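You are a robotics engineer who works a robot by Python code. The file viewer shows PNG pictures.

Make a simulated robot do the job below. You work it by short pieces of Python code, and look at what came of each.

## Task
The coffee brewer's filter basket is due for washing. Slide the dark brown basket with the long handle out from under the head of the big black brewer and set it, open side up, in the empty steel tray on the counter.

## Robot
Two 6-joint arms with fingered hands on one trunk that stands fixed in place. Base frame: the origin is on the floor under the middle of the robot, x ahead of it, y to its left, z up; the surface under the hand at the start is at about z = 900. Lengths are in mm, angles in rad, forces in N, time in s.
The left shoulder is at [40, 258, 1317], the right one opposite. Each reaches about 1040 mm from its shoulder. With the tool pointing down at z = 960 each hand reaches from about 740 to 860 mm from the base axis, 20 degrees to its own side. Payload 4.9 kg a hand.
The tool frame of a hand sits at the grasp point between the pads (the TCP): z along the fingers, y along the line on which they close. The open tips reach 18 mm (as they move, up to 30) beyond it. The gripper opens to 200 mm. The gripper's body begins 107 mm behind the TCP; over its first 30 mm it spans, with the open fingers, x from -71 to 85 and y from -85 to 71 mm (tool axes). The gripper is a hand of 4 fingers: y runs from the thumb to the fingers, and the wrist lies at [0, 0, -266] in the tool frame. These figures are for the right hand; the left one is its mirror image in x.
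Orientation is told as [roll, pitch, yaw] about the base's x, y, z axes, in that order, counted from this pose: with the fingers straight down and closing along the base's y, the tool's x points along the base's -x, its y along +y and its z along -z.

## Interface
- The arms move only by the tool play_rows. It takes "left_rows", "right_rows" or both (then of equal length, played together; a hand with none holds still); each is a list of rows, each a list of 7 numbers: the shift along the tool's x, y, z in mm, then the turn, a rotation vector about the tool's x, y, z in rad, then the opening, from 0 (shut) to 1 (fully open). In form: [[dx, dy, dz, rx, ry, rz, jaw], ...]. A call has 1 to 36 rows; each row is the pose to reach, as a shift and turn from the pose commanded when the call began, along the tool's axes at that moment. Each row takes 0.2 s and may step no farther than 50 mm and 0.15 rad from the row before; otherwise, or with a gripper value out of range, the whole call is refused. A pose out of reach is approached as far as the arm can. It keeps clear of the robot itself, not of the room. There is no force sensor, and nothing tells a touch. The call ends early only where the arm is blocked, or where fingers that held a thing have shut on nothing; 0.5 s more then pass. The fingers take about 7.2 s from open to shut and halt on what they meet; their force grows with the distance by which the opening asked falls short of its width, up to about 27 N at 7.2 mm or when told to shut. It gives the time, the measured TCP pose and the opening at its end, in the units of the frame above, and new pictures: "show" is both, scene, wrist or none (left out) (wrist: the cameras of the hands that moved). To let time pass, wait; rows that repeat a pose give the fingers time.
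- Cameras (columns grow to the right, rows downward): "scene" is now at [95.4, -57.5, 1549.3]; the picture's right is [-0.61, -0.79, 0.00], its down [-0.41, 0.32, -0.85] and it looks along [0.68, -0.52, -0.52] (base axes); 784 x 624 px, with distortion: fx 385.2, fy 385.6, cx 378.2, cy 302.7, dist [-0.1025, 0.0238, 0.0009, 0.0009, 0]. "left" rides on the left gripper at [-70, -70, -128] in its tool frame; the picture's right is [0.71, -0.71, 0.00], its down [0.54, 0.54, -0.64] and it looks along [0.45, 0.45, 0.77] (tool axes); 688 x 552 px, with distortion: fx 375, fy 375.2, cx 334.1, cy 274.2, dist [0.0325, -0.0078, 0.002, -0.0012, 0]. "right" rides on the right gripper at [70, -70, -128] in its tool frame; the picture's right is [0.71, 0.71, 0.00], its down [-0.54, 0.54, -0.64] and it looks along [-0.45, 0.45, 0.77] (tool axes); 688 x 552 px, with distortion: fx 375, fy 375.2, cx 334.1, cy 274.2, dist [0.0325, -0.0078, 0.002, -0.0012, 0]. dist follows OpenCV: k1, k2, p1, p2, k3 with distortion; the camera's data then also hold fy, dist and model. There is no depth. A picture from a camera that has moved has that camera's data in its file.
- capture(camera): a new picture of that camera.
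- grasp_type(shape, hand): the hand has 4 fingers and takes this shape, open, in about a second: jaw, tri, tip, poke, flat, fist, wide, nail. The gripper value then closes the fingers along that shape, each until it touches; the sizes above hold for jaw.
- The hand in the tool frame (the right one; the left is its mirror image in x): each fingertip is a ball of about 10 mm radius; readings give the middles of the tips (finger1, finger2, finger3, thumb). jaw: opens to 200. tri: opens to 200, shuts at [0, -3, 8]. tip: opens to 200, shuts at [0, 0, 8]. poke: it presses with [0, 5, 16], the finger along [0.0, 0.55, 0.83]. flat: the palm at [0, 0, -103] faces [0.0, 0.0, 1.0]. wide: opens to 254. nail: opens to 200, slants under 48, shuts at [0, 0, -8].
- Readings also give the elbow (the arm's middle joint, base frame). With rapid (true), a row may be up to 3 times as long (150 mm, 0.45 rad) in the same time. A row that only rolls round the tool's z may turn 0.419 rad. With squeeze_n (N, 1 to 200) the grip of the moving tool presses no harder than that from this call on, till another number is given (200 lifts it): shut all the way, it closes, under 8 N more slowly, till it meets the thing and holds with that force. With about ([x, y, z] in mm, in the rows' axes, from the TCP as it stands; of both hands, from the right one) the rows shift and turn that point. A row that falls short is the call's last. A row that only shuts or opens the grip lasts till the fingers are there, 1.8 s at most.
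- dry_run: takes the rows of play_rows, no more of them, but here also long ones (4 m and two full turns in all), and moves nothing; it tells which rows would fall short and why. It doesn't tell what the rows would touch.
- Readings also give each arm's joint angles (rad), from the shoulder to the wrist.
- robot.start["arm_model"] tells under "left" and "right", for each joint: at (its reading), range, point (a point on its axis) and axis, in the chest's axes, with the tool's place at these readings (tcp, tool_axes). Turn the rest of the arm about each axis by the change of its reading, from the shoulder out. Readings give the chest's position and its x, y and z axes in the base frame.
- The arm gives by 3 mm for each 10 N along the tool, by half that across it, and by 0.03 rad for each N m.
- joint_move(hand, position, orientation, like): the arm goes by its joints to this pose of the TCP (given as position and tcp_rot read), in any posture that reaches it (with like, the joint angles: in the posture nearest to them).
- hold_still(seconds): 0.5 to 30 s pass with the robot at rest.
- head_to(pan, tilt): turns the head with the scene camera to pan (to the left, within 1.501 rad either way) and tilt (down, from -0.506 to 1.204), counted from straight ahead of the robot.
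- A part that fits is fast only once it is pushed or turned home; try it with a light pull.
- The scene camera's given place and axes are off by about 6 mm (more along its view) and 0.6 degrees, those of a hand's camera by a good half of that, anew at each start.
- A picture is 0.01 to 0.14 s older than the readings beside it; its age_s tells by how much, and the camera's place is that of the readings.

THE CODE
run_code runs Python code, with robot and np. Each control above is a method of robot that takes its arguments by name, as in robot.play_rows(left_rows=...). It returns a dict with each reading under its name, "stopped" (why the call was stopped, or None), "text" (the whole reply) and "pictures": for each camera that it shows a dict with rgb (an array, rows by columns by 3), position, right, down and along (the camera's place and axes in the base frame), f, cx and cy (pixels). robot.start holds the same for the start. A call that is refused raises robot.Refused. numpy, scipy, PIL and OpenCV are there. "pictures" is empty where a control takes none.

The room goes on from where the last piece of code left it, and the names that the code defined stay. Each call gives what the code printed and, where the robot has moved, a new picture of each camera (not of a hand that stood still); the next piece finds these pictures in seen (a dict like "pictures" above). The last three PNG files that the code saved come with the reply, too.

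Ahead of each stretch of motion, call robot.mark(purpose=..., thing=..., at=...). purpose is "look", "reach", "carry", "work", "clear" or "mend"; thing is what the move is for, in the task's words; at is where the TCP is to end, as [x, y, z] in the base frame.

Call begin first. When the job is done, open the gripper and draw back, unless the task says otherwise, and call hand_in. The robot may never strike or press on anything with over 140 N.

Request:
begin()

```text
The code runs in /workdir/runs/start0.
clock: 0.0
left_position: [444.2, 406.1, 1153.8]
left_tcp_rot: [0.002, -0.001, -0.001]
left_width: 199.6
left_shape: jaw
left_fingertips: [[-109.6, -0.1, 8.1], [-0.2, 109.5, 8.0], [109.6, -0.2, 8.6], [-0.1, -110.3, 8.6]]
left_joint angles: [-0.087, 2.323, 0.0, 2.096, -1.307, 1.346, -1.536]
left_elbow: [96.7, 528.4, 1567.3]
right_position: [486.0, -553.6, 1155.2]
right_tcp_rot: [0.0, 0.0, -0.448]
right_width: 200.0
right_shape: jaw
right_fingertips: [[108.6, 0.2, 8.0], [0.4, 108.7, 7.8], [-108.7, 0.6, 8.3], [-0.3, -110.0, 7.7]]
right_joint angles: [-0.126, 2.061, 0.0, 1.747, -1.595, 1.63, 1.691]
right_elbow: [96.1, -585.8, 1489.1]
chest position: [0.6, 0.8, 1316.5]
chest axes: [[1.0, 0.0, 0.0], [0.0, 1.0, 0.0], [0.0, 0.0, 1.0]]
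head pan, tilt: [-0.653, 0.55]
at 0 s; pictures: scene, right, left
```

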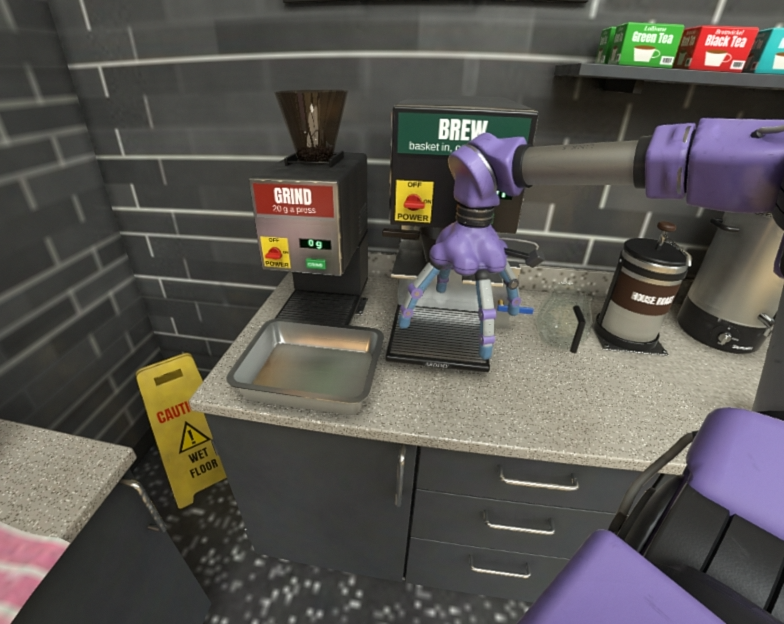

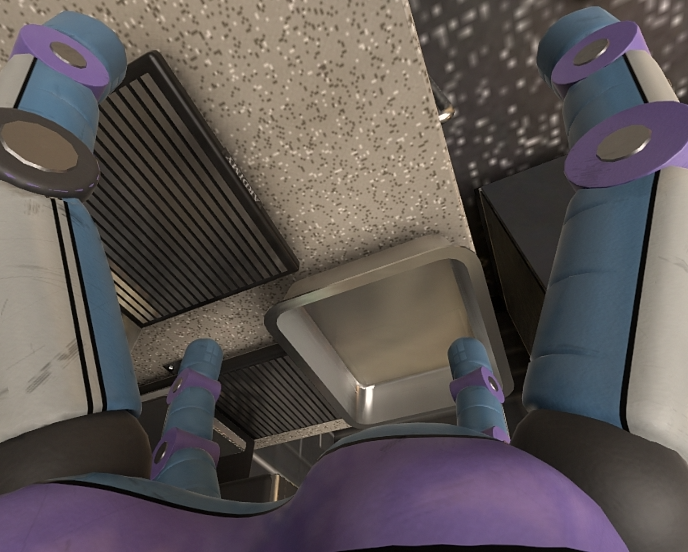

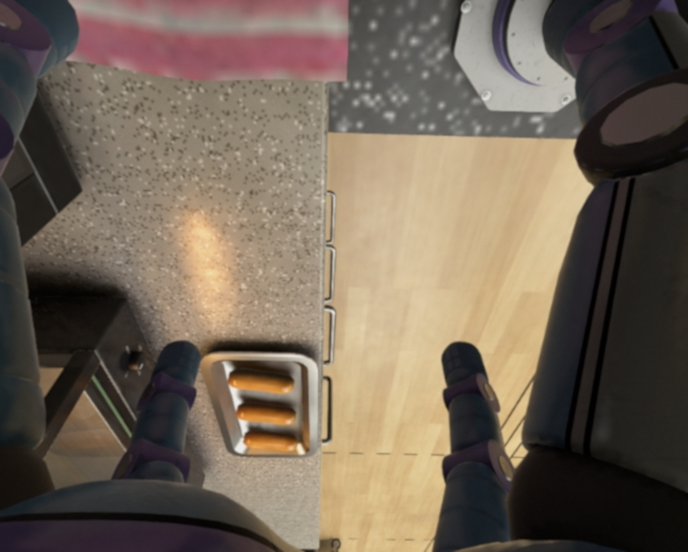

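```python
import cv2, json
from PIL import Image
from scipy.spatial.transform import Rotation as Rot
S=robot.start
print(S.keys())
for k,v in S.items():
    if k not in('pictures','text'): print(k,v)
for c,p in S['pictures'].items():
    print(c,{k:v for k,v in p.items() if k!='rgb'})
def crop(p,box,s,name):
    im=Image.fromarray(p['rgb']).crop(box)
    im=im.resize((im.width*s,im.height*s),Image.BICUBIC); im.save(name)
crop(S['pictures']['scene'],(360,160,580,390),5,'a.png')
```

```text
dict_keys(['stopped', 'text', 'clock', 'left_position', 'left_tcp_rot', 'left_width', 'left_shape', 'left_fingertips', 'left_joint angles', 'left_elbow', 'right_position', 'right_tcp_rot', 'right_width', 'right_shape', 'right_fingertips', 'right_joint angles', 'right_elbow', 'chest position', 'chest axes', 'head pan, tilt', 'pictures', 'arm_model'])
stopped None
clock 0.0
left_position [444.2, 406.1, 1153.8]
left_tcp_rot [0.002, -0.001, -0.001]
left_width 199.6
left_shape jaw
left_fingertips [[-109.6, -0.1, 8.1], [-0.2, 109.5, 8.0], [109.6, -0.2, 8.6], [-0.1, -110.3, 8.6]]
left_joint angles [-0.087, 2.323, 0.0, 2.096, -1.307, 1.346, -1.536]
left_elbow [96.7, 528.4, 1567.3]
right_position [486.0, -553.6, 1155.2]
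right_tcp_rot [0.0, 0.0, -0.448]
right_width 200.0
right_shape jaw
right_fingertips [[108.6, 0.2, 8.0], [0.4, 108.7, 7.8], [-108.7, 0.6, 8.3], [-0.3, -110.0, 7.7]]
right_joint angles [-0.126, 2.061, 0.0, 1.747, -1.595, 1.63, 1.691]
right_elbow [96.1, -585.8, 1489.1]
chest position [0.6, 0.8, 1316.5]
chest axes [[1.0, 0.0, 0.0], [0.0, 1.0, 0.0], [0.0, 0.0, 1.0]]
head pan, tilt [-0.653, 0.55]
arm_model {'left': {'at': [-0.08762, 2.32251, 0.0, 2.09631, -1.30778, 1.34582, -1.53537], 'range': [[-1.15192, 2.96706], [-0.40143, 2.56563], [0.0, 0.0], [0.03491, 2.51327], [-2.86234, 2.86234], [-2.86234, 2.86234], [-3.00197, 3.00197]], 'point': [[40.0, 181.6, 0.0], [40.0, 258.1, 0.0], [46.7, 339.9, 76.2], [94.9, 530.7, 251.0], [218.9, 504.7, 215.7], [443.9, 405.6, 102.9], [443.9, 405.6, 47.9]], 'axis': [[0.0, -1.0, 0.0], [0.9962, 0.0, -0.0875], [0.0, 0.0, 0.0], [-0.0639, 0.6829, -0.7277], [-0.8317, 0.3665, 0.417], [0.0307, 0.8655, 0.5], [-0.0005, 0.0002, 1.0]], 'slides': [False, False, False, False, False, False, False], 'tcp': [444.0, 405.5, -162.8], 'tool_axes': [[-1.0, 0.0003, -0.0005], [0.0003, 1.0, -0.0002], [0.0005, -0.0002, -1.0]]}, 'right': {'at': [-0.12549, 2.06106, 0.0, 1.74777, -1.59488, 1.63049, 1.6907], 'range': [[-1.15192, 2.96706], [-0.40143, 2.56563], [0.0, 0.0], [0.03491, 2.51327], [-2.86234, 2.86234], [-2.86234, 2.86234], [-3.00197, 3.00197]], 'point': [[40.0, -181.7, 0.0], [40.0, -258.1, 0.0], [46.6, -356.9, 52.3], [94.5, -587.3, 170.2], [225.1, -596.0, 158.4], [486.5, -554.0, 102.8], [486.5, -554.0, 47.8]], 'axis': [[0.0, -1.0, 0.0], [-0.9921, 0.0, 0.1251], [0.0, 0.0, 0.0], [0.1104, 0.4709, 0.8753], [0.9663, 0.1553, -0.2055], [0.2795, 0.8196, -0.5001], [0.0, 0.0001, -1.0]], 'slides': [False, False, False, False, False, False, False], 'tcp': [486.5, -553.9, -162.9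], 'tool_axes': [[-0.9011, 0.4337, 0.0], [0.4337, 0.9011, 0.0001], [0.0, 0.0001, -1.0]]}}
scene {'position': array([  95.4,  -57.5, 1549.3]), 'right': array([-0.6071, -0.7946,  0.    ]), 'down': array([-0.4149,  0.317 , -0.8529]), 'along': array([ 0.6777, -0.5178, -0.5221]), 'f': 385.2, 'cx': 378.2, 'cy': 302.7, 'fy': 385.6, 'dist': array([-0.1025,  0.0238,  0.0009,  0.0009,  0.    ]), 'model': 'radial', 'age_s': 0.13}
right {'position': array([ 393.8, -586.7, 1283.1]), 'right': array([-3.312e-01,  9.436e-01,  3.000e-04]), 'down': array([0.7232, 0.2536, 0.6425]), 'along': array([ 0.6061,  0.2129, -0.7663]), 'f': 375.0, 'cx': 334.1, 'cy': 274.2, 'fy': 375.2, 'dist': array([ 0.0325, -0.0078,  0.002 , -0.0012,  0.    ]), 'model': 'radial', 'age_s': 0.126}
left {'position': array([ 514. ,  335.3, 1281.9]), 'right': array([-0.7074, -0.7068,  0.001 ]), 'down': array([-0.541 ,  0.5425,  0.6427]), 'along': array([-0.4548,  0.4541, -0.7661]), 'f': 375.0, 'cx': 334.1, 'cy': 274.2, 'fy': 375.2, 'dist': array([ 0.0325, -0.0078,  0.002 , -0.0012,  0.    ]), 'model': 'radial', 'age_s': 0.129}
at 0 s; pictures: a.png
```

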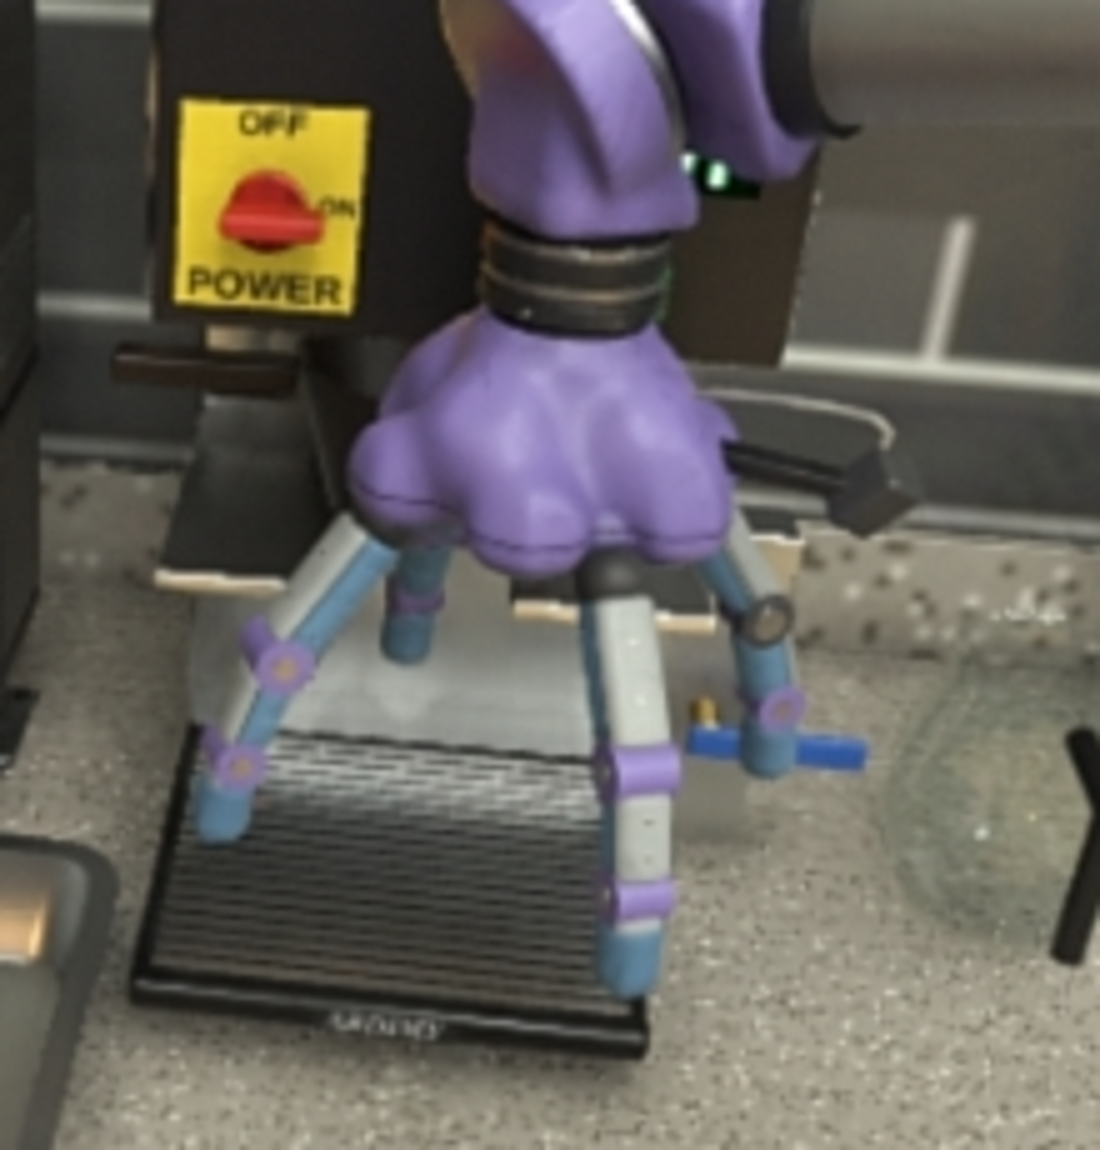

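```python
def K(p): return np.array([[p['f'],0,p['cx']],[0,p.get('fy',p['f']),p['cy']],[0,0,1.]])
def Rc(p): return np.array([p['right'],p['down'],p['along']]).T
def ray(p,uv):
    x=cv2.undistortPointsIter(np.array([[uv]],float),K(p),np.array(p['dist'],float),None,None,(3,100,1e-9))[0,0]
    d=Rc(p)@np.array([x[0],x[1],1.]); return np.array(p['position'],float),d/np.linalg.norm(d)
def onz(p,uv,z):
    o,d=ray(p,uv); return o+d*(z-o[2])/d[2]
def onplane(p,uv,pt,n):
    o,d=ray(p,uv); return o+d*np.dot(np.array(pt)-o,n)/np.dot(d,n)
def proj(p,P):
    P=np.atleast_2d(np.array(P,float)); X=(P-np.array(p['position']))@Rc(p)
    return cv2.projectPoints(X,np.zeros(3),np.zeros(3),K(p),np.array(p['dist'],float))[0][:,0]
def tri(obs):
    A=np.zeros((3,3));b=np.zeros(3);rs=[]
    for p,uv in obs:
        o,d=ray(p,uv);M=np.eye(3)-np.outer(d,d);A+=M;b+=M@o;rs.append((o,M))
    X=np.linalg.solve(A,b); return X,[float(np.linalg.norm(M@(X-o))) for o,M in rs]
np.set_printoptions(precision=1,suppress=True)
s0=S['pictures']['scene'];r0=S['pictures']['right']
crop(s0,(180,270,410,440),5,'a.png')
crop(r0,(90,30,540,450),2,'b.png')
for uv in [(190,403),(680,467),(400,437)]: print('edge',onz(s0,uv,900))
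for uv in [(410,5),(470,230)]: print('edge r',onz(r0,uv,900))
print(tri([(s0,(387,355)),(r0,(297,266))]))
print(tri([(s0,(489,366)),(r0,(155,51))]))
print(tri([(s0,(399,306)),(r0,(141,326))]))
```

```text
edge [850.1 -84.9 900. ]
edge [  78.1 -799.1  900. ]
edge [ 487.5 -413.9  900. ]
edge r [ 402.  -517.1  900. ]
edge r [ 576.4 -348.2  900. ]
(array([ 679.8, -534.4,  930.4]), [3.5362747004306456, 3.5362747004307793])
(array([ 496.3, -702.4,  934.5]), [0.17124572204659774, 0.17124572204658042])
(array([ 841.5, -706.3,  934.2]), [0.6028720671393756, 0.6028720671397603])
at 0 s; pictures: a.png, b.png
```

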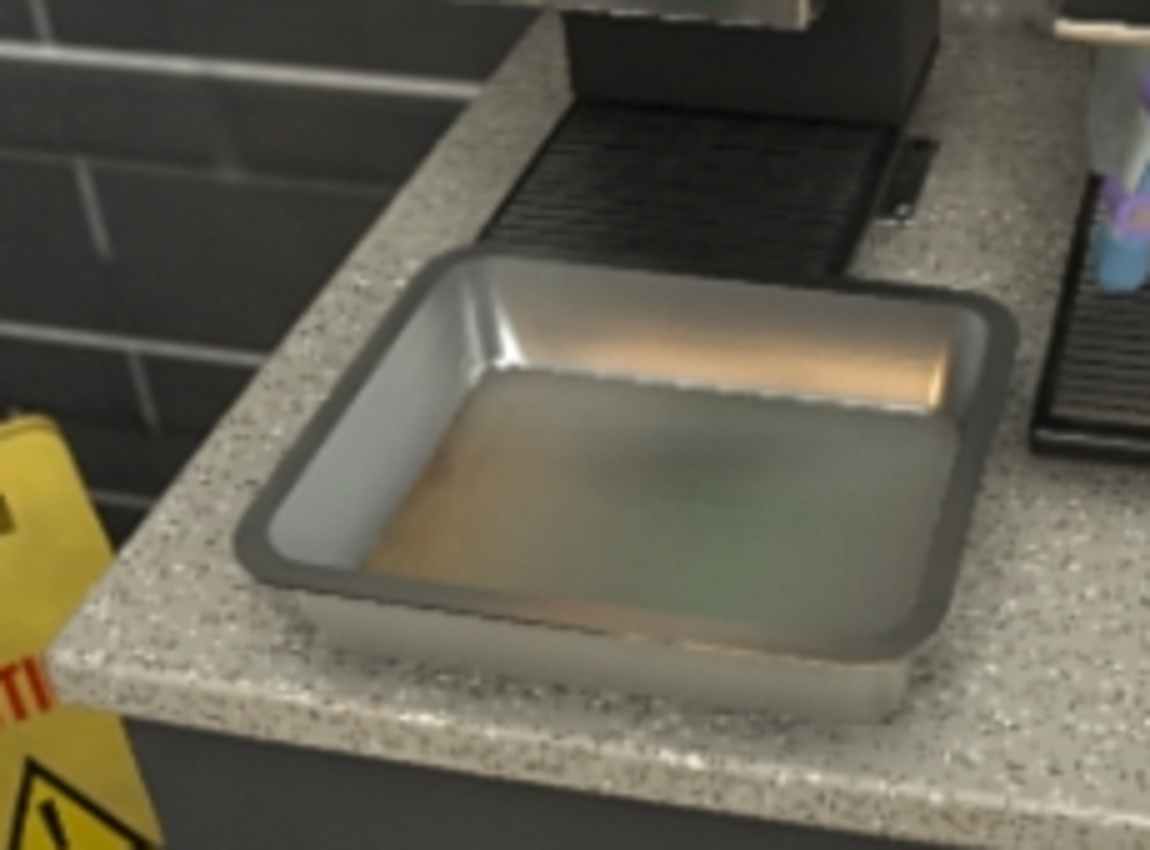

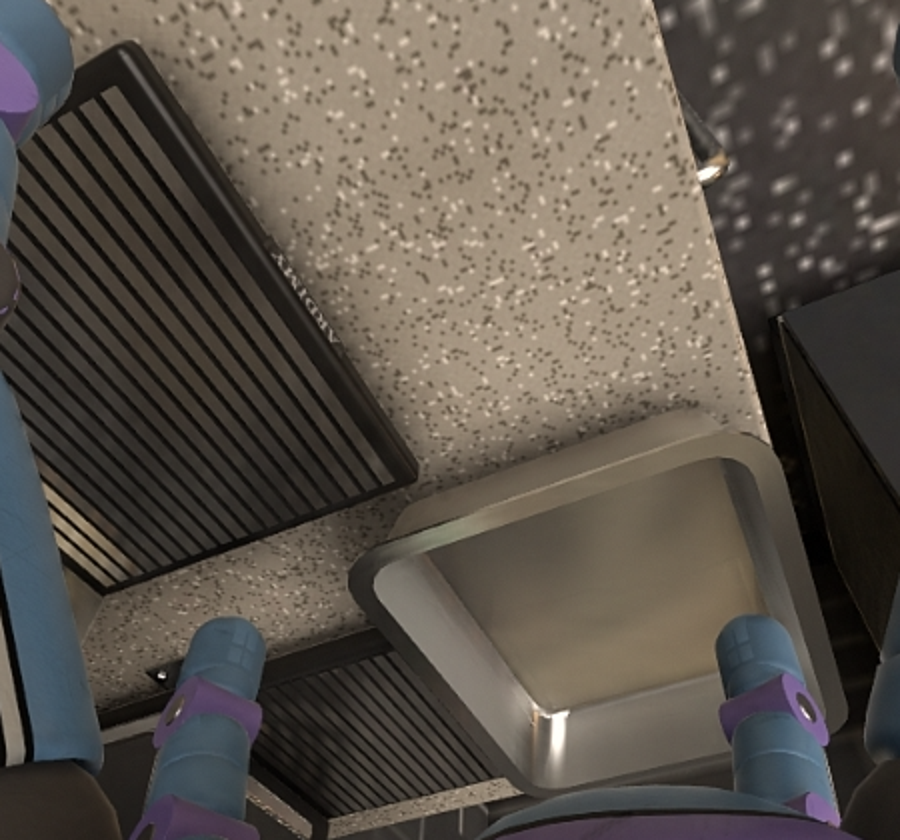

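```python
U=np.array([0.735,0.678,0]);U/=np.linalg.norm(U);V=np.array([U[1],-U[0],0]);Z=np.array([0,0,1.])
def uvz(P): P=np.array(P);return np.array([P@U,P@V,P@Z])
def xyz(u,v,z): return u*U+v*V+z*Z
ims=[robot.capture(camera='scene')['pictures']['scene'] for i in range(6)]
sa=dict(ims[0]);sa['rgb']=np.mean([i['rgb'] for i in ims],0).astype(np.uint8)
def cropg(p,box,s,name,g=0.6):
    a=(255*(p['rgb']/255.)**g).astype(np.uint8)
    im=Image.fromarray(a).crop(box)
    im=im.resize((im.width*s,im.height*s),Image.BICUBIC); im.save(name)
cropg(sa,(370,205,480,310),10,'a.png')
for v in (850,880,900,950,1000):
    print(v,[uvz(onplane(sa,uv,xyz(0,v,0),V)) for uv in [(383,233),(420,235),(391,223),(516,233),(391,276),(463,282),(503,285)]])
```

```text
850 [array([ 151.1,  850. , 1257.6]), array([  74.6,  850. , 1258.5]), array([ 134.8,  850. , 1280.3]), array([-113.7,  850. , 1277.1]), array([ 132.7,  850. , 1159. ]), array([ -23. ,  850. , 1158.9]), array([-107. ,  850. , 1159.8])]
880 [array([ 156. ,  880. , 1245.8]), array([  76.4,  880. , 1246.8]), array([ 139. ,  880. , 1269.4]), array([-119.5,  880. , 1266.2]), array([ 136.8,  880. , 1143.3]), array([ -25.2,  880. , 1143.1]), array([-112.6,  880. , 1144.1])]
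900 [array([ 159.2,  900. , 1237.9]), array([  77.6,  900. , 1238.9]), array([ 141.8,  900. , 1262.2]), array([-123.4,  900. , 1258.8]), array([ 139.6,  900. , 1132.7]), array([ -26.6,  900. , 1132.6]), array([-116.3,  900. , 1133.6])]
950 [array([ 167.3,  950. , 1218.3]), array([  80.5,  950. , 1219.4]), array([ 148.7,  950. , 1244.1]), array([-133.2,  950. , 1240.5]), array([ 146.4,  950. , 1106.5]), array([ -30.2,  950. , 1106.3]), array([-125.6,  950. , 1107.4])]
1000 [array([ 175.4, 1000. , 1198.7]), array([  83.4, 1000. , 1199.8]), array([ 155.7, 1000. , 1226. ]), array([-142.9, 1000. , 1222.2]), array([ 153.3, 1000. , 1080.2]), array([ -33.9, 1000. , 1080.1]), array([-134.9, 1000. , 1081.2])]
at 0 s; pictures: a.png
```

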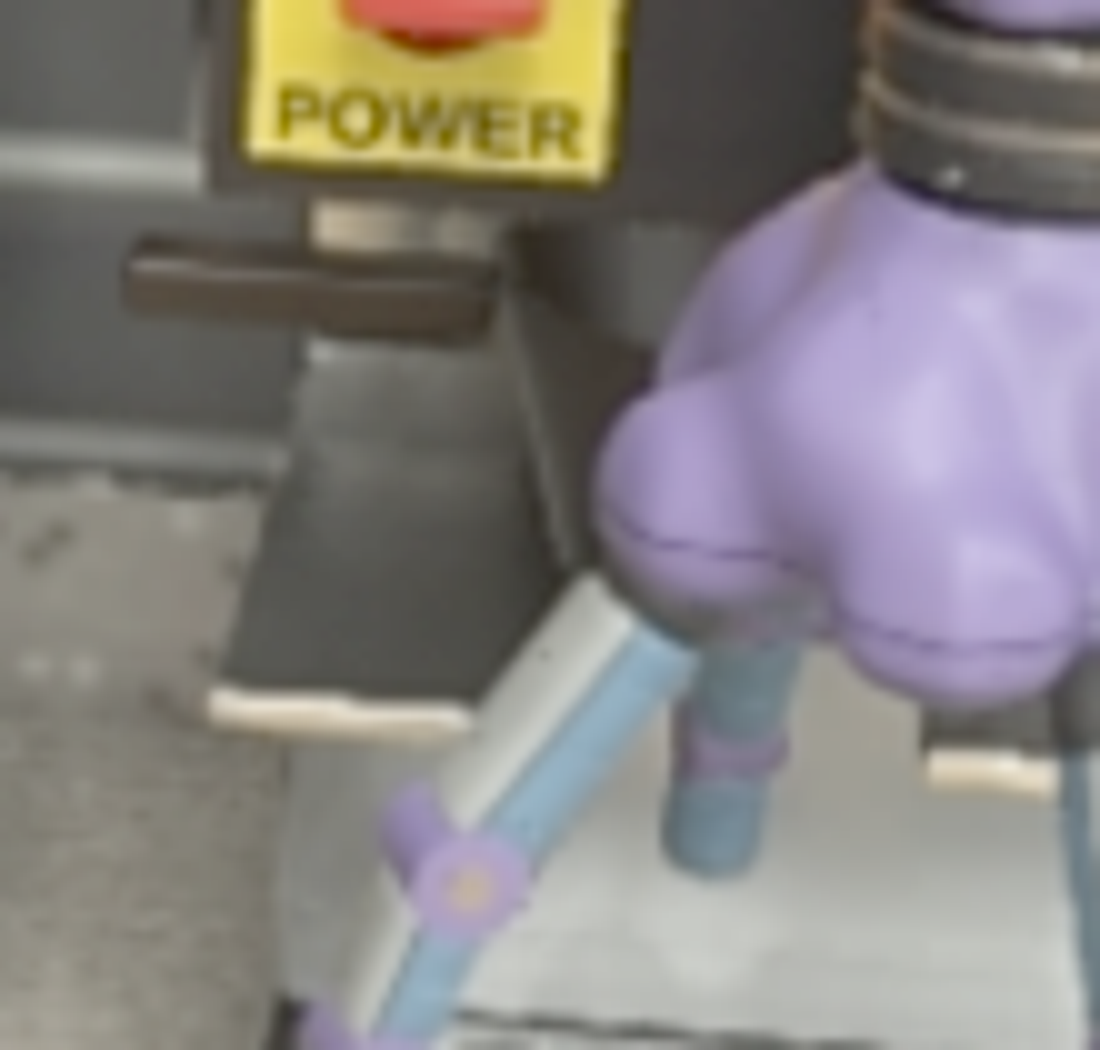

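```python
from scipy.optimize import least_squares
AM=S['arm_model'];CH=np.array(S['chest position'])
def fk(q,h='right',pts=False):
    m=AM[h];R=np.eye(3);t=np.zeros(3);P=[]
    for i in range(7):
        a=np.array(m['axis'][i]);p=np.array(m['point'][i])
        P.append(R@p+t+CH)
        if np.linalg.norm(a)<.5: continue
        Ri=Rot.from_rotvec(a/np.linalg.norm(a)*(q[i]-m['at'][i])).as_matrix()
        t=t+R@(p-Ri@p);R=R@Ri
    T=R@np.array(m['tcp'])+t+CH;RR=R@np.array(m['tool_axes']).T
    return (T,RR,np.array(P)) if pts else (T,RR)
def ik(T,R,q0,h='right'):
    m=AM[h];idx=[0,1,3,4,5,6];rg=np.array(m['range'])[idx]
    def f(x):
        q=np.zeros(7);q[idx]=x;t,r=fk(q,h)
        return np.r_[t-T,300*Rot.from_matrix(r.T@R).as_rotvec()]
    s=least_squares(f,np.clip(np.array(q0)[idx],rg[:,0]+1e-4,rg[:,1]-1e-4),bounds=(rg[:,0],rg[:,1]))
    q=np.zeros(7);q[idx]=s.x;return q,np.linalg.norm(s.fun)
R0=np.diag([-1.,1,-1])
def rpy2R(r): return Rot.from_euler('xyz',r).as_matrix()@R0
def R2rpy(R): return Rot.from_matrix(R@R0).as_euler('xyz')
def Rhand(yaw,pitch,roll):
    # yaw: + turns z toward +U ; pitch: + down ; roll: 0 camera on top, + camera toward the right (deg)
    y,p,r=np.radians([yaw,pitch,roll])
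    z=np.cos(p)*(np.cos(y)*V+np.sin(y)*U)-np.sin(p)*Z
    up=np.sin(p)*(np.cos(y)*V+np.sin(y)*U)+np.cos(p)*Z
    rt=np.cross(z,up)
    c=np.cos(r)*up+np.sin(r)*rt; s=np.cross(z,c)
    x=(c+s)/2**.5; yy=(s-c)/2**.5
    return np.array([x,yy,z]).T
q0=np.array(S['right_joint angles']);Rs=rpy2R(S['right_tcp_rot'])
print(uvz(S['right_position']),uvz(Rs@np.array([70,-70,0])), np.linalg.det(Rhand(0,0,0)))
np.set_printoptions(precision=2,suppress=True)
for roll in (0,90,-90):
  for pitch in (0,20):
    for P in [(125,720,1200),(125,950,1220),(380,770,1000)]:
        q,e=ik(xyz(*P),Rhand(0,pitch,roll),q0);print(roll,pitch,P,q,round(e,1),uvz(fk(q,pts=True)[2][3]))
for n,a,b in [('tray far right',(382,332),(266,318)),('near right',(364,399),(470,250)),('floor far left',(281,343),(365,387))]:
    X,e=tri([(s0,a),(r0,b)]);print(n,uvz(X),e)
for uv in [(227,380),(240,389),(300,396),(355,403),(369,393),(376,360),(384,335),(372,328),(320,323),(278,319),(262,325),(245,352)]: print(uv,uvz(onz(s0,uv,955)))
```

```text
[ -18.1  736.4 1155.2] [-90.9 -39.2   0. ] 0.9999999999999999
0 0 (125, 720, 1200) [-0.26  2.57  0.    2.39 -2.86  1.49  1.2 ] 112.2 [-200.17  441.92 1610.57]
0 0 (125, 950, 1220) [-0.64  2.57  0.    1.74 -2.86  1.19  1.26] 64.3 [-126.41  509.96 1548.77]
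0 0 (380, 770, 1000) [-0.63  2.57  0.    1.99 -2.86  0.83  1.51] 305.5 [-126.75  509.64 1549.2 ]
0 20 (125, 720, 1200) [-0.31  2.57  0.    2.39 -2.86  1.42  1.28] 47.3 [-189.31  451.93 1604.52]
0 20 (125, 950, 1220) [-0.59  2.57  0.    1.74 -2.66  1.01  1.2 ] 11.8 [-134.09  502.88 1557.9 ]
0 20 (380, 770, 1000) [-0.67  2.57  0.    1.97 -2.86  0.7   1.65] 254.2 [-120.93  515.01 1541.73]
90 0 (125, 720, 1200) [-0.26  2.57  0.    2.39 -2.86  1.49  2.77] 112.1 [-200.18  441.91 1610.58]
90 0 (125, 950, 1220) [-0.64  2.57  0.    1.74 -2.86  1.19  2.83] 64.2 [-126.41  509.95 1548.78]
90 0 (380, 770, 1000) [-0.62  2.57  0.    2.   -2.86  0.85  3.  ] 306.2 [-128.63  507.91 1551.5 ]
90 20 (125, 720, 1200) [-0.31  2.57  0.    2.39 -2.86  1.42  2.85] 47.2 [-189.32  451.93 1604.52]
90 20 (125, 950, 1220) [-0.59  2.57  0.    1.74 -2.66  1.01  2.77] 11.8 [-134.1   502.86 1557.92]
90 20 (380, 770, 1000) [-0.64  2.57  0.    2.01 -2.86  0.79  3.  ] 260.5 [-125.09  511.17 1547.12]
-90 0 (125, 720, 1200) [ 0.05 -0.06  0.    2.29 -0.7  -1.21  1.74] 0.0 [-91.56 235.18 946.16]
-90 0 (125, 950, 1220) [ 0.42  0.49  0.    1.74 -0.31 -1.21  2.02] 0.0 [-143.6   458.14 1030.16]
-90 0 (380, 770, 1000) [ 0.44 -0.26  0.    1.18 -1.47 -1.08  2.57] 0.0 [  56.72  270.28 1005.22]
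-90 20 (125, 720, 1200) [ 0.28  0.03  0.    2.31 -0.14 -1.88  1.79] 0.0 [-51.89 316.72 967.65]
-90 20 (125, 950, 1220) [-0.55  2.57  0.    1.67  1.2  -0.88  3.  ] 41.9 [-141.    496.5  1565.46]
-90 20 (380, 770, 1000) [ 0.5  -0.27  0.    1.33 -0.88 -1.26  2.16] 0.0 [  70.17  279.99 1016.23]
tray far right [161.47 903.23 969.31] [2.098359463382674, 2.098359463382567]
near right [157.73 660.7  970.54] [0.04339575871231532, 0.0433957587122968]
floor far left [432.02 874.22 913.56] [2.645510208904739, 2.6455102089048284]
(227, 380) [477.78 675.17 955.  ]
(240, 389) [434.9  654.32 955.  ]
(300, 396) [297.29 659.4  955.  ]
(355, 403) [177.25 661.   955.  ]
(369, 393) [154.1  694.71 955.  ]
(376, 360) [158.68 805.14 955.  ]
(384, 335) [155.96 907.52 955.  ]
(372, 328) [192.54 933.07 955.  ]
(320, 323) [336.68 931.51 955.  ]
(278, 319) [458.41 929.72 955.  ]
(262, 325) [490.54 894.22 955.  ]
(245, 352) [483.05 776.72 955.  ]
at 0 s; pictures: none, as the robot has not moved
```

```python
rng=np.random.default_rng(0)
def allik(T,R,n=40):
    rg=np.array(AM['right']['range']);out=[]
    for i in range(n):
        q,e=ik(T,R,rng.uniform(rg[:,0],rg[:,1]))
        if e<0.5 and not any(np.abs(q-o).max()<.02 for o in out): out.append(q)
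    return out
def pathinfo(qa,qb):
    L=[];tips=[]
    for s in np.linspace(0,1,21):
        T,R=fk(qa+(qb-qa)*s);L.append(uvz(T))
        tips+= [uvz(T+R@np.array(t)) for t in [(120,0,18),(-120,0,18),(0,120,18),(0,-120,18)]]
    L=np.array(L);tips=np.array(tips)
    return L[10],tips.min(0),tips.max(0)
for roll in (-90,0,90):
  for P,yaw,pitch in [((110,720,1200),0,10),((125,950,1220),0,0),((400,710,1000),40,30)]:
    print(roll,P)
    for q in allik(xyz(*P),Rhand(yaw,pitch,roll),25):
        print('   ',q,*(pathinfo(q0,q) if P[1]==720 else []))
```

```text
-90 (110, 720, 1200)
    [ 0.13  0.04  0.    2.35 -0.36 -1.57  1.76] [ 269.08  705.13 1267.74] [-128.7   588.41 1029.24] [ 333.32  848.8  1434.03]
    [ 0.13  0.04  0.    2.35  1.85  1.57 -2.31] [  66.35  513.11 1444.26] [-128.7   377.3  1052.63] [ 234.36  848.8  1515.91]
-90 (125, 950, 1220)
    [ 0.42  0.49  0.    1.74  2.16  1.21 -1.79]
    [ 0.42  0.49  0.    1.74 -0.31 -1.21  2.02]
-90 (400, 710, 1000)
    [ 0.3  -0.11  0.    1.77  0.11 -1.2   1.22]
    [ 0.3  -0.11  0.    1.77  2.59  1.2  -2.58]
0 (110, 720, 1200)
    [ 0.13  0.04  0.    2.35 -0.36 -1.57 -2.96] [ 269.09  705.23 1267.7 ] [-128.7   582.11 1019.38] [ 326.39  848.8  1435.34]
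    [ 0.13  0.04  0.    2.35  1.85  1.57 -0.74] [  66.31  513.16 1444.33] [-138.49  380.15 1054.73] [ 242.01  848.8  1503.49]
0 (125, 950, 1220)
    [ 0.42  0.49  0.    1.74  2.16  1.21 -0.22]
    [ 0.42  0.49  0.    1.74 -0.31 -1.21 -2.7 ]
0 (400, 710, 1000)
    [ 0.3  -0.11  0.    1.77  0.11 -1.2   2.79]
    [ 0.3  -0.11  0.    1.77  2.59  1.2  -1.01]
90 (110, 720, 1200)
    [0.13 0.04 0.   2.35 1.85 1.57 0.83] [  66.28  513.15 1444.41] [-149.6   387.89 1061.53] [ 240.59  848.8  1516.08]
    [ 0.13  0.04  0.    2.35 -0.36 -1.57 -1.39] [ 269.08  705.19 1267.81] [-128.7   573.98 1023.43] [ 337.38  848.8  1426.94]
90 (125, 950, 1220)
    [ 0.42  0.49  0.    1.74 -0.31 -1.21 -1.13]
    [0.42 0.49 0.   1.74 2.16 1.21 1.35]
90 (400, 710, 1000)
    [ 0.3  -0.11  0.    1.77  0.11 -1.2  -1.92]
    [ 0.3  -0.11  0.    1.77  2.59  1.2   0.56]
at 0 s; pictures: none, as the robot has not moved
```

```python
P1=xyz(120,720,1205);R1=Rhand(0,5,-90)
q1,e=ik(P1,R1,[0.13,0.04,0,2.35,-0.36,-1.57,1.76]);print(q1,e,R2rpy(R1))
robot.mark(purpose='reach',thing='filter basket handle',at=P1.tolist())
try:
    r=robot.joint_move(hand='right',position=P1.tolist(),orientation=R2rpy(R1).tolist(),like=q1.tolist());print(r['text'])
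except robot.Refused as ex: print('refused',ex)
```

```text
[ 0.1  -0.03  0.    2.32 -0.54 -1.38  1.71] 1.7020407911314323e-13 [ 1.45  0.78 -2.48]
refused it found no way there; nothing moved
at 0 s; pictures: scene
```

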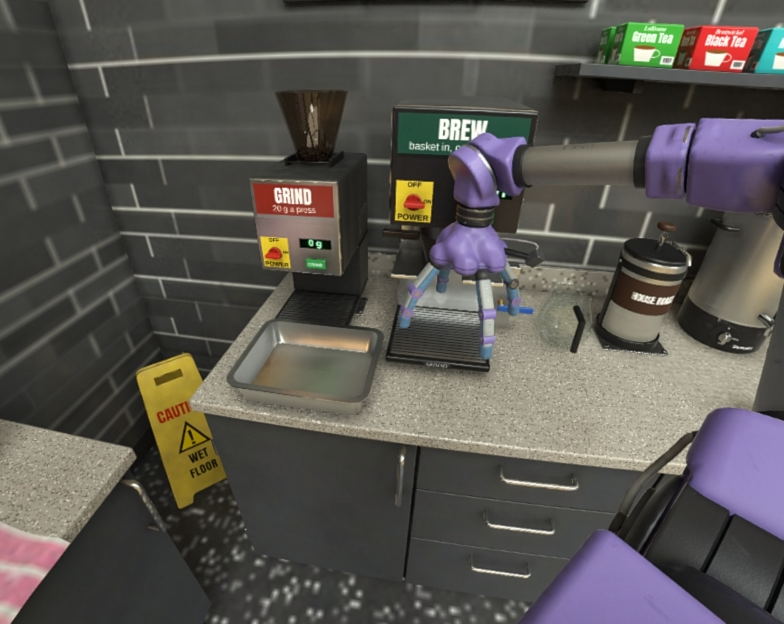

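```python
cur={'T':np.array(S['right_position']),'R':Rs.copy(),'j':1.0}
def row(T,R,j,base=None):
    b=base or cur
    return list(map(float,np.r_[b['R'].T@(T-b['T']),Rot.from_matrix(b['R'].T@R).as_rotvec(),j]))
r=robot.dry_run(right_rows=[row(P1,R1,1)]);print(r['text'])
def dev(qa,qb):
    Ts=np.array([fk(qa+(qb-qa)*s)[0] for s in np.linspace(0,1,21)])
    a,b=Ts[0],Ts[-1];d=b-a
    t=np.clip((Ts-a)@d/(d@d),0,1)
    return np.linalg.norm(Ts-a-t[:,None]*d,axis=1).max(), Ts[:,2].min()-min(a[2],b[2])
for P,yaw,pitch in [((120,720,1205),0,5),((120,780,1220),0,5),((120,760,1220),20,10),((120,760,1220),30,20),((100,740,1220),40,20),((100,740,1220),20,30),((180,760,1230),20,10)]:
    for seed in ([0.13,0.4,0,2.35,-0.36,-1.57,1.76],[0.13,0.4,0,2.35,1.85,1.57,-2.3]):
        q,e=ik(xyz(*P),Rhand(yaw,pitch,-90),seed);print(P,yaw,pitch,q,round(e),np.round(dev(q0,q)))
```

```text
right hand would fall short: row 1 (row 1: the arm can't take that pose from this posture; short by 132.0 mm and 2.583 rad; another posture of the arm reaches the last pose)
right fingertips at the last pose, as now bent (base frame): [[644.0, -407.0, 1280.0], [530.0, -511.0, 1280.0], [521.0, -501.0, 1126.0], [635.0, -396.0, 1126.0]]
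(120, 720, 1205) 0 5 [ 0.1  -0.03  0.    2.32 -0.54 -1.38  1.71] 0 [164. -54.]
(120, 720, 1205) 0 5 [ 0.1  -0.03  0.    2.32  1.82  1.38 -2.22] 0 [299. -23.]
(120, 780, 1220) 0 5 [ 0.22  0.25  0.    2.21 -0.29 -1.54  1.89] 0 [156. -31.]
(120, 780, 1220) 0 5 [ 0.22  0.25  0.    2.21  1.94  1.54 -2.15] 0 [343. -14.]
(120, 760, 1220) 20 10 [-0.02  1.17  0.    2.38  0.42 -1.55  2.48] 0 [161. -19.]
(120, 760, 1220) 20 10 [-0.02  1.17  0.    2.38  2.65  1.55 -1.57] 0 [368.  -8.]
(120, 760, 1220) 30 20 [-0.01  1.57  0.    2.33  0.77 -1.35  2.55] 23 [156.  -8.]
(120, 760, 1220) 30 20 [ 0.12  1.07  0.    2.35  2.86  1.62 -1.86] 37 [391.  -5.]
(100, 740, 1220) 40 20 [ 0.01  1.57  0.    2.35  0.82 -1.28  2.44] 69 [146.  -7.]
(100, 740, 1220) 40 20 [-0.14  1.5   0.    2.41  2.86  1.35 -1.28] 81 [357.  -6.]
(100, 740, 1220) 20 30 [ 0.11  1.57  0.    2.37  1.12 -1.63  2.63] 2 [201.  -4.]
(100, 740, 1220) 20 30 [ 0.27  1.06  0.    2.36  2.86  2.03 -2.08] 12 [423.  -1.]
(180, 760, 1230) 20 10 [ 0.23  0.44  0.    2.28  0.19 -1.54  1.82] 0 [128. -23.]
(180, 760, 1230) 20 10 [ 0.23  0.44  0.    2.28  2.43  1.54 -2.23] 0 [361. -10.]
at 0 s; pictures: scene
```

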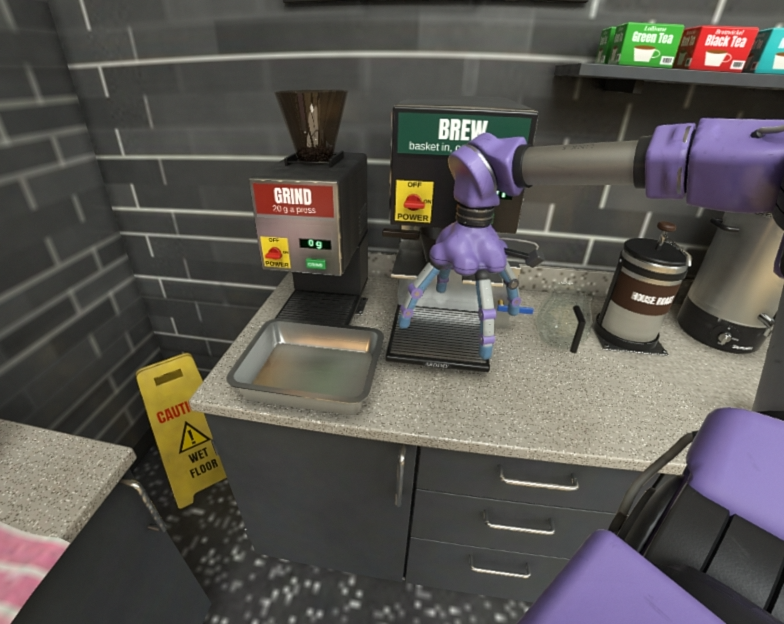

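```python
P1=xyz(125,755,1220);R1=Rhand(0,5,-90)
q1,e=ik(P1,R1,[0.13,0.04,0,2.35,-0.36,-1.57,1.76]);print(q1,e,dev(q0,q1),pathinfo(q0,q1))
robot.mark(purpose='reach',thing='filter basket handle',at=P1.tolist())
try:
    r=robot.joint_move(hand='right',position=P1.tolist(),orientation=R2rpy(R1).tolist(),like=q1.tolist());print(r['text'])
    cur.update(T=P1.copy(),R=R1.copy())
except robot.Refused as ex: print('refused',ex)
```

```text
[ 0.2   0.12  0.    2.25 -0.39 -1.49  1.8 ] 3.477959817800506e-13 (np.float64(153.92148843395583), np.float64(-38.46646029200565)) (array([ 263.8 ,  728.9 , 1272.73]), array([-128.7 ,  609.74, 1038.94]), array([ 329.49,  864.6 , 1442.28]))
refused it found no way there; nothing moved
at 0 s; pictures: scene
```

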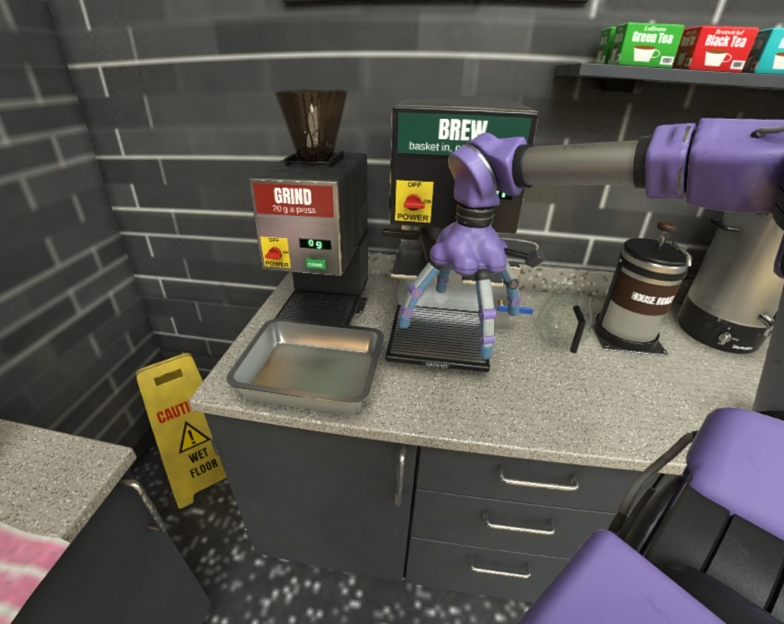

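```python
res=[]
for P in [(60,700,1200),(100,700,1200),(120,720,1180),(60,660,1200),(120,720,1230)]:
  for yaw in (-15,0,15):
    for pitch in (20,35,50):
      for roll in (-90,0,90):
        q,e=ik(xyz(*P),Rhand(yaw,pitch,roll),[0.2,0.5,0,2.3,1.0,1.7,0.8+np.radians(roll-90)*0.9])
        if e<.5:
            d=dev(q0,q);pi=pathinfo(q0,q);res.append((d[0],P,yaw,pitch,roll,q,round(d[1]),round(pi[2][1])))
res.sort(key=lambda x:x[0])
for x in res[:40]: print(round(x[0]),*x[1:])
```

```text
294 (60, 660, 1200) -15 20 -90 [ 0.2  -0.35  0.    2.41  1.41  1.7  -2.53] -29 849
294 (60, 660, 1200) -15 20 0 [ 0.2  -0.35  0.    2.41  1.41  1.7  -0.96] -29 849
294 (60, 660, 1200) -15 20 90 [ 0.2  -0.35  0.    2.41  1.41  1.7   0.61] -29 849
317 (100, 700, 1200) -15 20 -90 [ 0.32 -0.21  0.    2.25  1.42  1.82 -2.48] -19 849
317 (100, 700, 1200) -15 20 0 [ 0.32 -0.21  0.    2.25  1.42  1.82 -0.91] -19 849
318 (100, 700, 1200) -15 20 90 [ 0.32 -0.21  0.    2.25  1.42  1.82  0.66] -19 849
321 (120, 720, 1230) -15 20 -90 [ 0.44 -0.17  0.    2.16  1.4   1.89 -2.54] -15 849
321 (120, 720, 1230) -15 20 0 [ 0.44 -0.17  0.    2.16  1.4   1.89 -0.97] -15 849
321 (120, 720, 1230) -15 20 90 [ 0.44 -0.17  0.    2.16  1.4   1.89  0.6 ] -15 849
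331 (60, 700, 1200) -15 20 -90 [ 0.27 -0.04  0.    2.34  1.48  1.98 -2.55] -18 849
331 (60, 700, 1200) -15 20 0 [ 0.27 -0.04  0.    2.34  1.48  1.98 -0.98] -18 849
331 (60, 700, 1200) -15 20 90 [ 0.27 -0.04  0.    2.34  1.48  1.98  0.59] -18 849
333 (120, 720, 1180) -15 20 -90 [ 0.33 -0.17  0.    2.15  1.46  1.8  -2.39] -17 849
333 (120, 720, 1180) -15 20 0 [ 0.33 -0.17  0.    2.15  1.46  1.8  -0.82] -17 849
333 (120, 720, 1180) -15 20 90 [ 0.33 -0.17  0.    2.16  1.46  1.8   0.75] -17 849
341 (60, 660, 1200) -15 35 0 [ 0.42 -0.05  0.    2.37  1.14  2.57 -1.51] -15 849
341 (60, 660, 1200) -15 35 90 [ 0.42 -0.05  0.    2.37  1.14  2.58  0.06] -15 849
346 (100, 700, 1200) 0 20 -90 [ 0.22  0.06  0.    2.41  1.79  1.93 -2.58] -17 849
346 (100, 700, 1200) 0 20 0 [ 0.22  0.06  0.    2.41  1.79  1.93 -1.01] -17 849
347 (100, 700, 1200) 0 20 90 [0.22 0.06 0.   2.41 1.79 1.93 0.56] -17 849
352 (120, 720, 1230) 0 20 -90 [ 0.36  0.06  0.    2.33  1.77  1.98 -2.65] -14 849
352 (120, 720, 1230) 0 20 0 [ 0.36  0.06  0.    2.33  1.77  1.98 -1.08] -14 849
352 (120, 720, 1230) 0 20 90 [0.36 0.06 0.   2.33 1.77 1.99 0.49] -14 849
359 (120, 720, 1180) 0 20 -90 [ 0.23  0.06  0.    2.32  1.83  1.84 -2.48] -17 849
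359 (120, 720, 1180) 0 20 0 [ 0.23  0.06  0.    2.32  1.83  1.84 -0.91] -17 849
359 (120, 720, 1180) 0 20 90 [0.23 0.06 0.   2.32 1.83 1.84 0.66] -17 849
364 (100, 700, 1200) -15 35 -90 [ 0.5  -0.02  0.    2.2   1.25  2.5  -2.94] -12 849
364 (100, 700, 1200) -15 35 0 [ 0.5  -0.02  0.    2.2   1.25  2.5  -1.37] -12 849
364 (100, 700, 1200) -15 35 90 [ 0.5  -0.02  0.    2.2   1.25  2.5   0.2 ] -12 849
365 (60, 700, 1200) 0 20 -90 [ 0.15  0.44  0.    2.48  1.9   2.19 -2.48] -14 849
365 (60, 700, 1200) 0 20 0 [ 0.15  0.44  0.    2.48  1.9   2.19 -0.91] -14 849
365 (60, 700, 1200) 0 20 90 [0.15 0.44 0.   2.48 1.9  2.19 0.66] -14 849
366 (120, 720, 1230) -15 35 -90 [ 0.62 -0.01  0.    2.1   1.22  2.54 -2.98] -9 849
366 (120, 720, 1230) -15 35 0 [ 0.62 -0.01  0.    2.1   1.22  2.54 -1.4 ] -9 849
366 (120, 720, 1230) -15 35 90 [ 0.62 -0.01  0.    2.1   1.22  2.54  0.17] -9 849
370 (60, 700, 1200) -15 35 0 [ 0.46  0.18  0.    2.29  1.16  2.81 -1.57] -11 849
370 (60, 700, 1200) -15 35 90 [0.46 0.18 0.   2.29 1.16 2.81 0.  ] -11 849
373 (120, 720, 1180) -15 35 -90 [ 0.5  -0.01  0.    2.12  1.36  2.4  -2.78] -11 849
373 (120, 720, 1180) -15 35 0 [ 0.5  -0.01  0.    2.12  1.36  2.4  -1.21] -11 849
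374 (120, 720, 1180) -15 35 90 [ 0.5  -0.01  0.    2.12  1.36  2.4   0.36] -11 849
at 0 s; pictures: none, as the robot has not moved
```

```python
res=[]
for P in [(130,720,1200),(170,720,1200),(200,720,1200),(170,690,1220),(200,740,1230),(170,720,1250),(220,720,1250)]:
  for yaw in (0,10,20,30):
    for pitch in (-5,5,15):
        q,e=ik(xyz(*P),Rhand(yaw,pitch,-90),[0.13,0.2,0,2.35,-0.36,-1.57,1.76])
        if e<.5:
            d=dev(q0,q);pi=pathinfo(q0,q);res.append((d[0],P,yaw,pitch,q,round(d[1]),round(pi[2][1])))
res.sort(key=lambda x:x[0])
for x in res[:30]: print(round(x[0]),*x[1:])
for s in np.linspace(0,1,11):
    T,R,Pj=fk(q0+(q1-q0)*s,pts=True);print(round(s,1),uvz(T),uvz(R[:,2]),uvz(Pj[5]),Pj[3])
```

```text
94 (220, 720, 1250) 30 5 [ 0.19  0.38  0.    2.34  0.19 -1.36  1.64] -28 849
95 (220, 720, 1250) 20 5 [ 0.25  0.01  0.    2.3  -0.15 -1.34  1.46] -37 849
100 (200, 720, 1200) 30 -5 [-0.06  0.46  0.    2.3  -0.24 -0.92  1.83] -56 849
101 (200, 740, 1230) 30 5 [ 0.11  0.61  0.    2.32  0.21 -1.29  1.84] -27 853
101 (200, 720, 1200) 30 5 [ 0.03  0.51  0.    2.35  0.1  -1.22  1.79] -39 849
103 (200, 740, 1230) 0 5 [ 0.31 -0.23  0.    2.12 -0.72 -1.28  1.62] -45 863
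103 (200, 720, 1200) 0 5 [ 0.21 -0.32  0.    2.14 -0.84 -1.16  1.62] -60 849
104 (220, 720, 1250) 10 5 [ 0.29 -0.24  0.    2.22 -0.52 -1.24  1.42] -46 849
104 (200, 740, 1230) 10 5 [ 0.25 -0.06  0.    2.22 -0.4  -1.3   1.55] -42 855
105 (200, 720, 1200) 10 5 [ 0.15 -0.16  0.    2.24 -0.52 -1.18  1.52] -55 849
105 (200, 720, 1200) 20 -5 [ 0.01  0.1   0.    2.27 -0.46 -0.93  1.64] -64 849
105 (200, 740, 1230) 20 5 [ 0.19  0.22  0.    2.29 -0.06 -1.35  1.63] -34 856
106 (200, 720, 1200) 20 5 [ 0.1   0.12  0.    2.31 -0.18 -1.24  1.58] -47 849
107 (220, 720, 1250) 0 5 [ 0.34 -0.37  0.    2.11 -0.84 -1.21  1.54] -49 849
108 (200, 740, 1230) 30 -5 [ 0.02  0.56  0.    2.29 -0.13 -1.    1.88] -41 849
109 (220, 720, 1250) 30 -5 [ 0.09  0.35  0.    2.31 -0.1  -1.03  1.64] -42 849
110 (200, 720, 1200) 10 -5 [ 0.07 -0.15  0.    2.2  -0.78 -0.9   1.63] -72 849
111 (200, 720, 1200) 0 -5 [ 0.13 -0.29  0.    2.1  -1.1  -0.94  1.77] -76 849
111 (200, 740, 1230) 20 -5 [ 0.09  0.2   0.    2.26 -0.34 -1.03  1.67] -48 849
112 (200, 740, 1230) 0 -5 [ 0.22 -0.21  0.    2.09 -0.96 -1.03  1.72] -59 850
113 (170, 720, 1200) 30 -5 [-0.16  0.74  0.    2.35 -0.25 -1.02  2.16] -56 849
113 (200, 740, 1230) 10 -5 [ 0.15 -0.06  0.    2.19 -0.65 -1.01  1.62] -56 849
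115 (170, 720, 1250) 30 5 [ 0.03  0.97  0.    2.43  0.32 -1.39  2.2 ] -23 849
116 (170, 690, 1220) 30 5 [-0.06  0.78  0.    2.48  0.18 -1.37  2.08] -38 849
116 (170, 720, 1200) 30 5 [-0.08  0.86  0.    2.4   0.14 -1.26  2.15] -37 849
118 (220, 720, 1250) 20 -5 [ 0.14  0.01  0.    2.27 -0.38 -1.01  1.48] -51 849
118 (170, 720, 1200) 0 -5 [ 0.08 -0.22  0.    2.17 -1.   -0.98  1.76] -75 849
118 (170, 720, 1200) 20 -5 [-0.06  0.29  0.    2.33 -0.4  -1.02  1.81] -63 849
118 (170, 690, 1220) 30 -5 [-0.16  0.67  0.    2.44 -0.2  -1.09  2.07] -58 849
119 (170, 720, 1250) 20 5 [ 0.16  0.35  0.    2.4   0.05 -1.49  1.75] -32 849
0.0 [ -17.1   737.19 1153.49] [ 0.  0. -1.] [ -17.17  737.16 1419.19] [  95.18 -586.51 1486.65]
0.1 [  61.19  731.99 1118.61] [ 0.34 -0.   -0.94] [ -29.91  733.14 1368.21] [  83.45 -614.16 1421.99]
0.2 [ 143.81  721.37 1120.85] [ 0.66  0.   -0.75] [ -31.37  721.3  1320.62] [  75.68 -628.47 1352.74]
0.3 [ 212.74  713.83 1157.  ] [ 0.89  0.04 -0.46] [ -23.    702.77 1279.07] [  72.37 -628.91 1281.75]
0.4 [ 254.47  715.71 1213.89] [ 0.98  0.14 -0.12] [  -6.74  678.81 1245.58] [  73.66 -615.46 1211.92]
0.5 [ 263.8   728.9  1272.73] [0.94 0.29 0.19] [  15.09  650.68 1221.53] [  79.33 -588.63 1146.12]
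0.6 [ 244.9   750.09 1315.33] [0.77 0.49 0.41] [  40.01  619.68 1207.58] [  88.83 -549.42 1087.04]
0.7 [ 209.04  771.8  1329.68] [0.54 0.7  0.47] [  65.56  587.04 1203.69] [ 101.31 -499.29 1037.1 ]
0.8 [ 170.21  784.72 1313.17] [0.3  0.87 0.39] [  89.47  553.93 1209.19] [ 115.66 -440.12  998.29]
0.9 [ 140.18  780.65 1272.4 ] [0.11 0.98 0.19] [ 109.79  521.38 1222.87] [ 130.58 -374.11  972.16]
1.0 [ 125.  755. 1220.] [ 0.    1.   -0.09] [ 125.02  490.3  1243.09] [ 144.68 -303.74  959.68]
at 0 s; pictures: none, as the robot has not moved
```

```python
P1=xyz(205,720,1245);R1=Rhand(25,10,-90)
q1,e=ik(P1,R1,[0.13,0.04,0,2.35,-0.36,-1.57,1.76]);print(q1,e,dev(q0,q1),pathinfo(q0,q1))
print(robot.dry_run(right_rows=[row(P1,R1,1)])['text'])
if e<.5 and pathinfo(q0,q1)[2][1]<852:
  robot.mark(purpose='reach',thing='filter basket handle',at=P1.tolist())
  try:
    r=robot.joint_move(hand='right',position=P1.tolist(),orientation=R2rpy(R1).tolist(),like=q1.tolist());print(r['text'])
    cur.update(T=P1.copy(),R=R1.copy())
  except robot.Refused as ex: print('refused',ex)
```

```text
[ 0.25  0.29  0.    2.35  0.2  -1.56  1.66] 2.2829846054469863e-13 (np.float64(116.98066665609822), np.float64(-26.314020471111235)) (array([ 266.31,  708.26, 1315.25]), array([-128.7 ,  579.32, 1055.02]), array([ 325.26,  857.05, 1470.54]))
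right hand would fall short: row 1 (row 1: the arm can't take that pose from this posture; short by 200.0 mm and 2.094 rad; another posture of the arm reaches the last pose)
right fingertips at the last pose, as now bent (base frame): [[688.0, -327.0, 1318.0], [630.0, -470.0, 1318.0], [605.0, -460.0, 1166.0], [664.0, -317.0, 1166.0]]
at 0 s; pictures: scene
```

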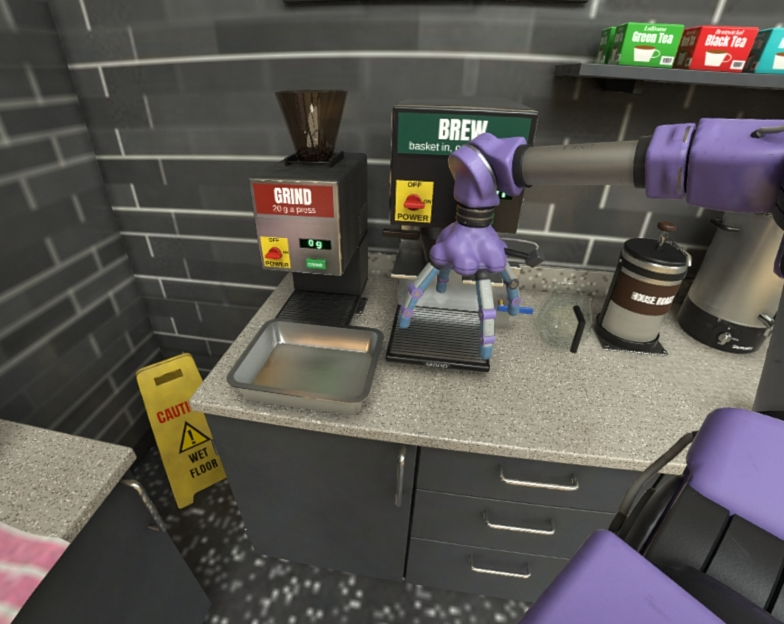

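```python
P1=xyz(215,700,1245);R1=Rhand(22,6,-90)
q1,e=ik(P1,R1,[0.13,0.04,0,2.35,-0.36,-1.57,1.76]);print(q1,e,dev(q0,q1))
for s in np.linspace(0,1,21):
    T,R=fk(q0+(q1-q0)*s)
    tp=np.array([uvz(T+R@np.array(t)) for t in [(110,0,8),(-110,0,8),(0,110,8),(0,-110,8)]])
    print(round(s,2),uvz(T).round(),tp[tp[:,1].argmax()].round())
for v in (900,930,960): print([uvz(onplane(sa,uv,xyz(0,v,0),V)).round() for uv in [(251,178),(336,181),(341,275),(263,270)]])
```

```text
[ 0.2  -0.01  0.    2.36 -0.11 -1.36  1.42] 6.505836056306841e-13 (np.float64(97.7275940181457), np.float64(-41.21682957182884))
0.0 [ -17.  737. 1153.] [  23.  839. 1146.]
0.05 [  23.  728. 1130.] [  72.  827. 1128.]
0.1 [  66.  717. 1116.] [ 120.  813. 1123.]
0.15 [ 110.  705. 1112.] [ 166.  798. 1130.]
0.2 [ 153.  693. 1119.] [ 206.  785. 1147.]
0.25 [ 192.  682. 1136.] [ 238.  775. 1173.]
0.3 [ 224.  674. 1160.] [ 260.  769. 1205.]
0.35 [ 250.  670. 1189.] [ 273.  767. 1238.]
0.4 [ 268.  670. 1221.] [ 276.  768. 1270.]
0.45 [ 277.  674. 1253.] [ 270.  774. 1298.]
0.5 [ 279.  681. 1282.] [ 257.  782. 1320.]
0.55 [ 275.  691. 1306.] [ 239.  791. 1334.]
0.6 [ 266.  702. 1323.] [ 218.  800. 1338.]
0.65 [ 255.  713. 1333.] [ 197.  807. 1334.]
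0.7 [ 242.  724. 1336.] [ 177.  812. 1321.]
0.75 [ 230.  732. 1331.] [ 160.  811. 1301.]
0.8 [ 220.  736. 1320.] [ 147.  806. 1276.]
0.85 [ 213.  735. 1304.] [ 140.  795. 1248.]
0.9 [ 210.  729. 1285.] [ 137.  778. 1219.]
0.95 [ 211.  717. 1265.] [ 138.  756. 1192.]
1.0 [ 215.  700. 1245.] [ 149.  744. 1322.]
[array([ 456.,  900., 1350.]), array([ 261.,  900., 1348.]), array([ 260.,  900., 1125.]), array([ 462.,  900., 1121.])]
[array([ 472.,  930., 1342.]), array([ 269.,  930., 1341.]), array([ 269.,  930., 1109.]), array([ 479.,  930., 1105.])]
[array([ 488.,  960., 1335.]), array([ 278.,  960., 1333.]), array([ 278.,  960., 1093.]), array([ 495.,  960., 1089.])]
at 0 s; pictures: none, as the robot has not moved
```

```python
robot.mark(purpose='reach',thing='filter basket handle',at=P1.tolist())
try:
    r=robot.joint_move(hand='right',position=P1.tolist(),orientation=R2rpy(R1).tolist(),like=q1.tolist());print(r['text'])
    cur.update(T=P1.copy(),R=R1.copy())
except robot.Refused as ex: print('refused',ex)
```

```text
refused it found no way there; nothing moved
at 0 s; pictures: scene
```

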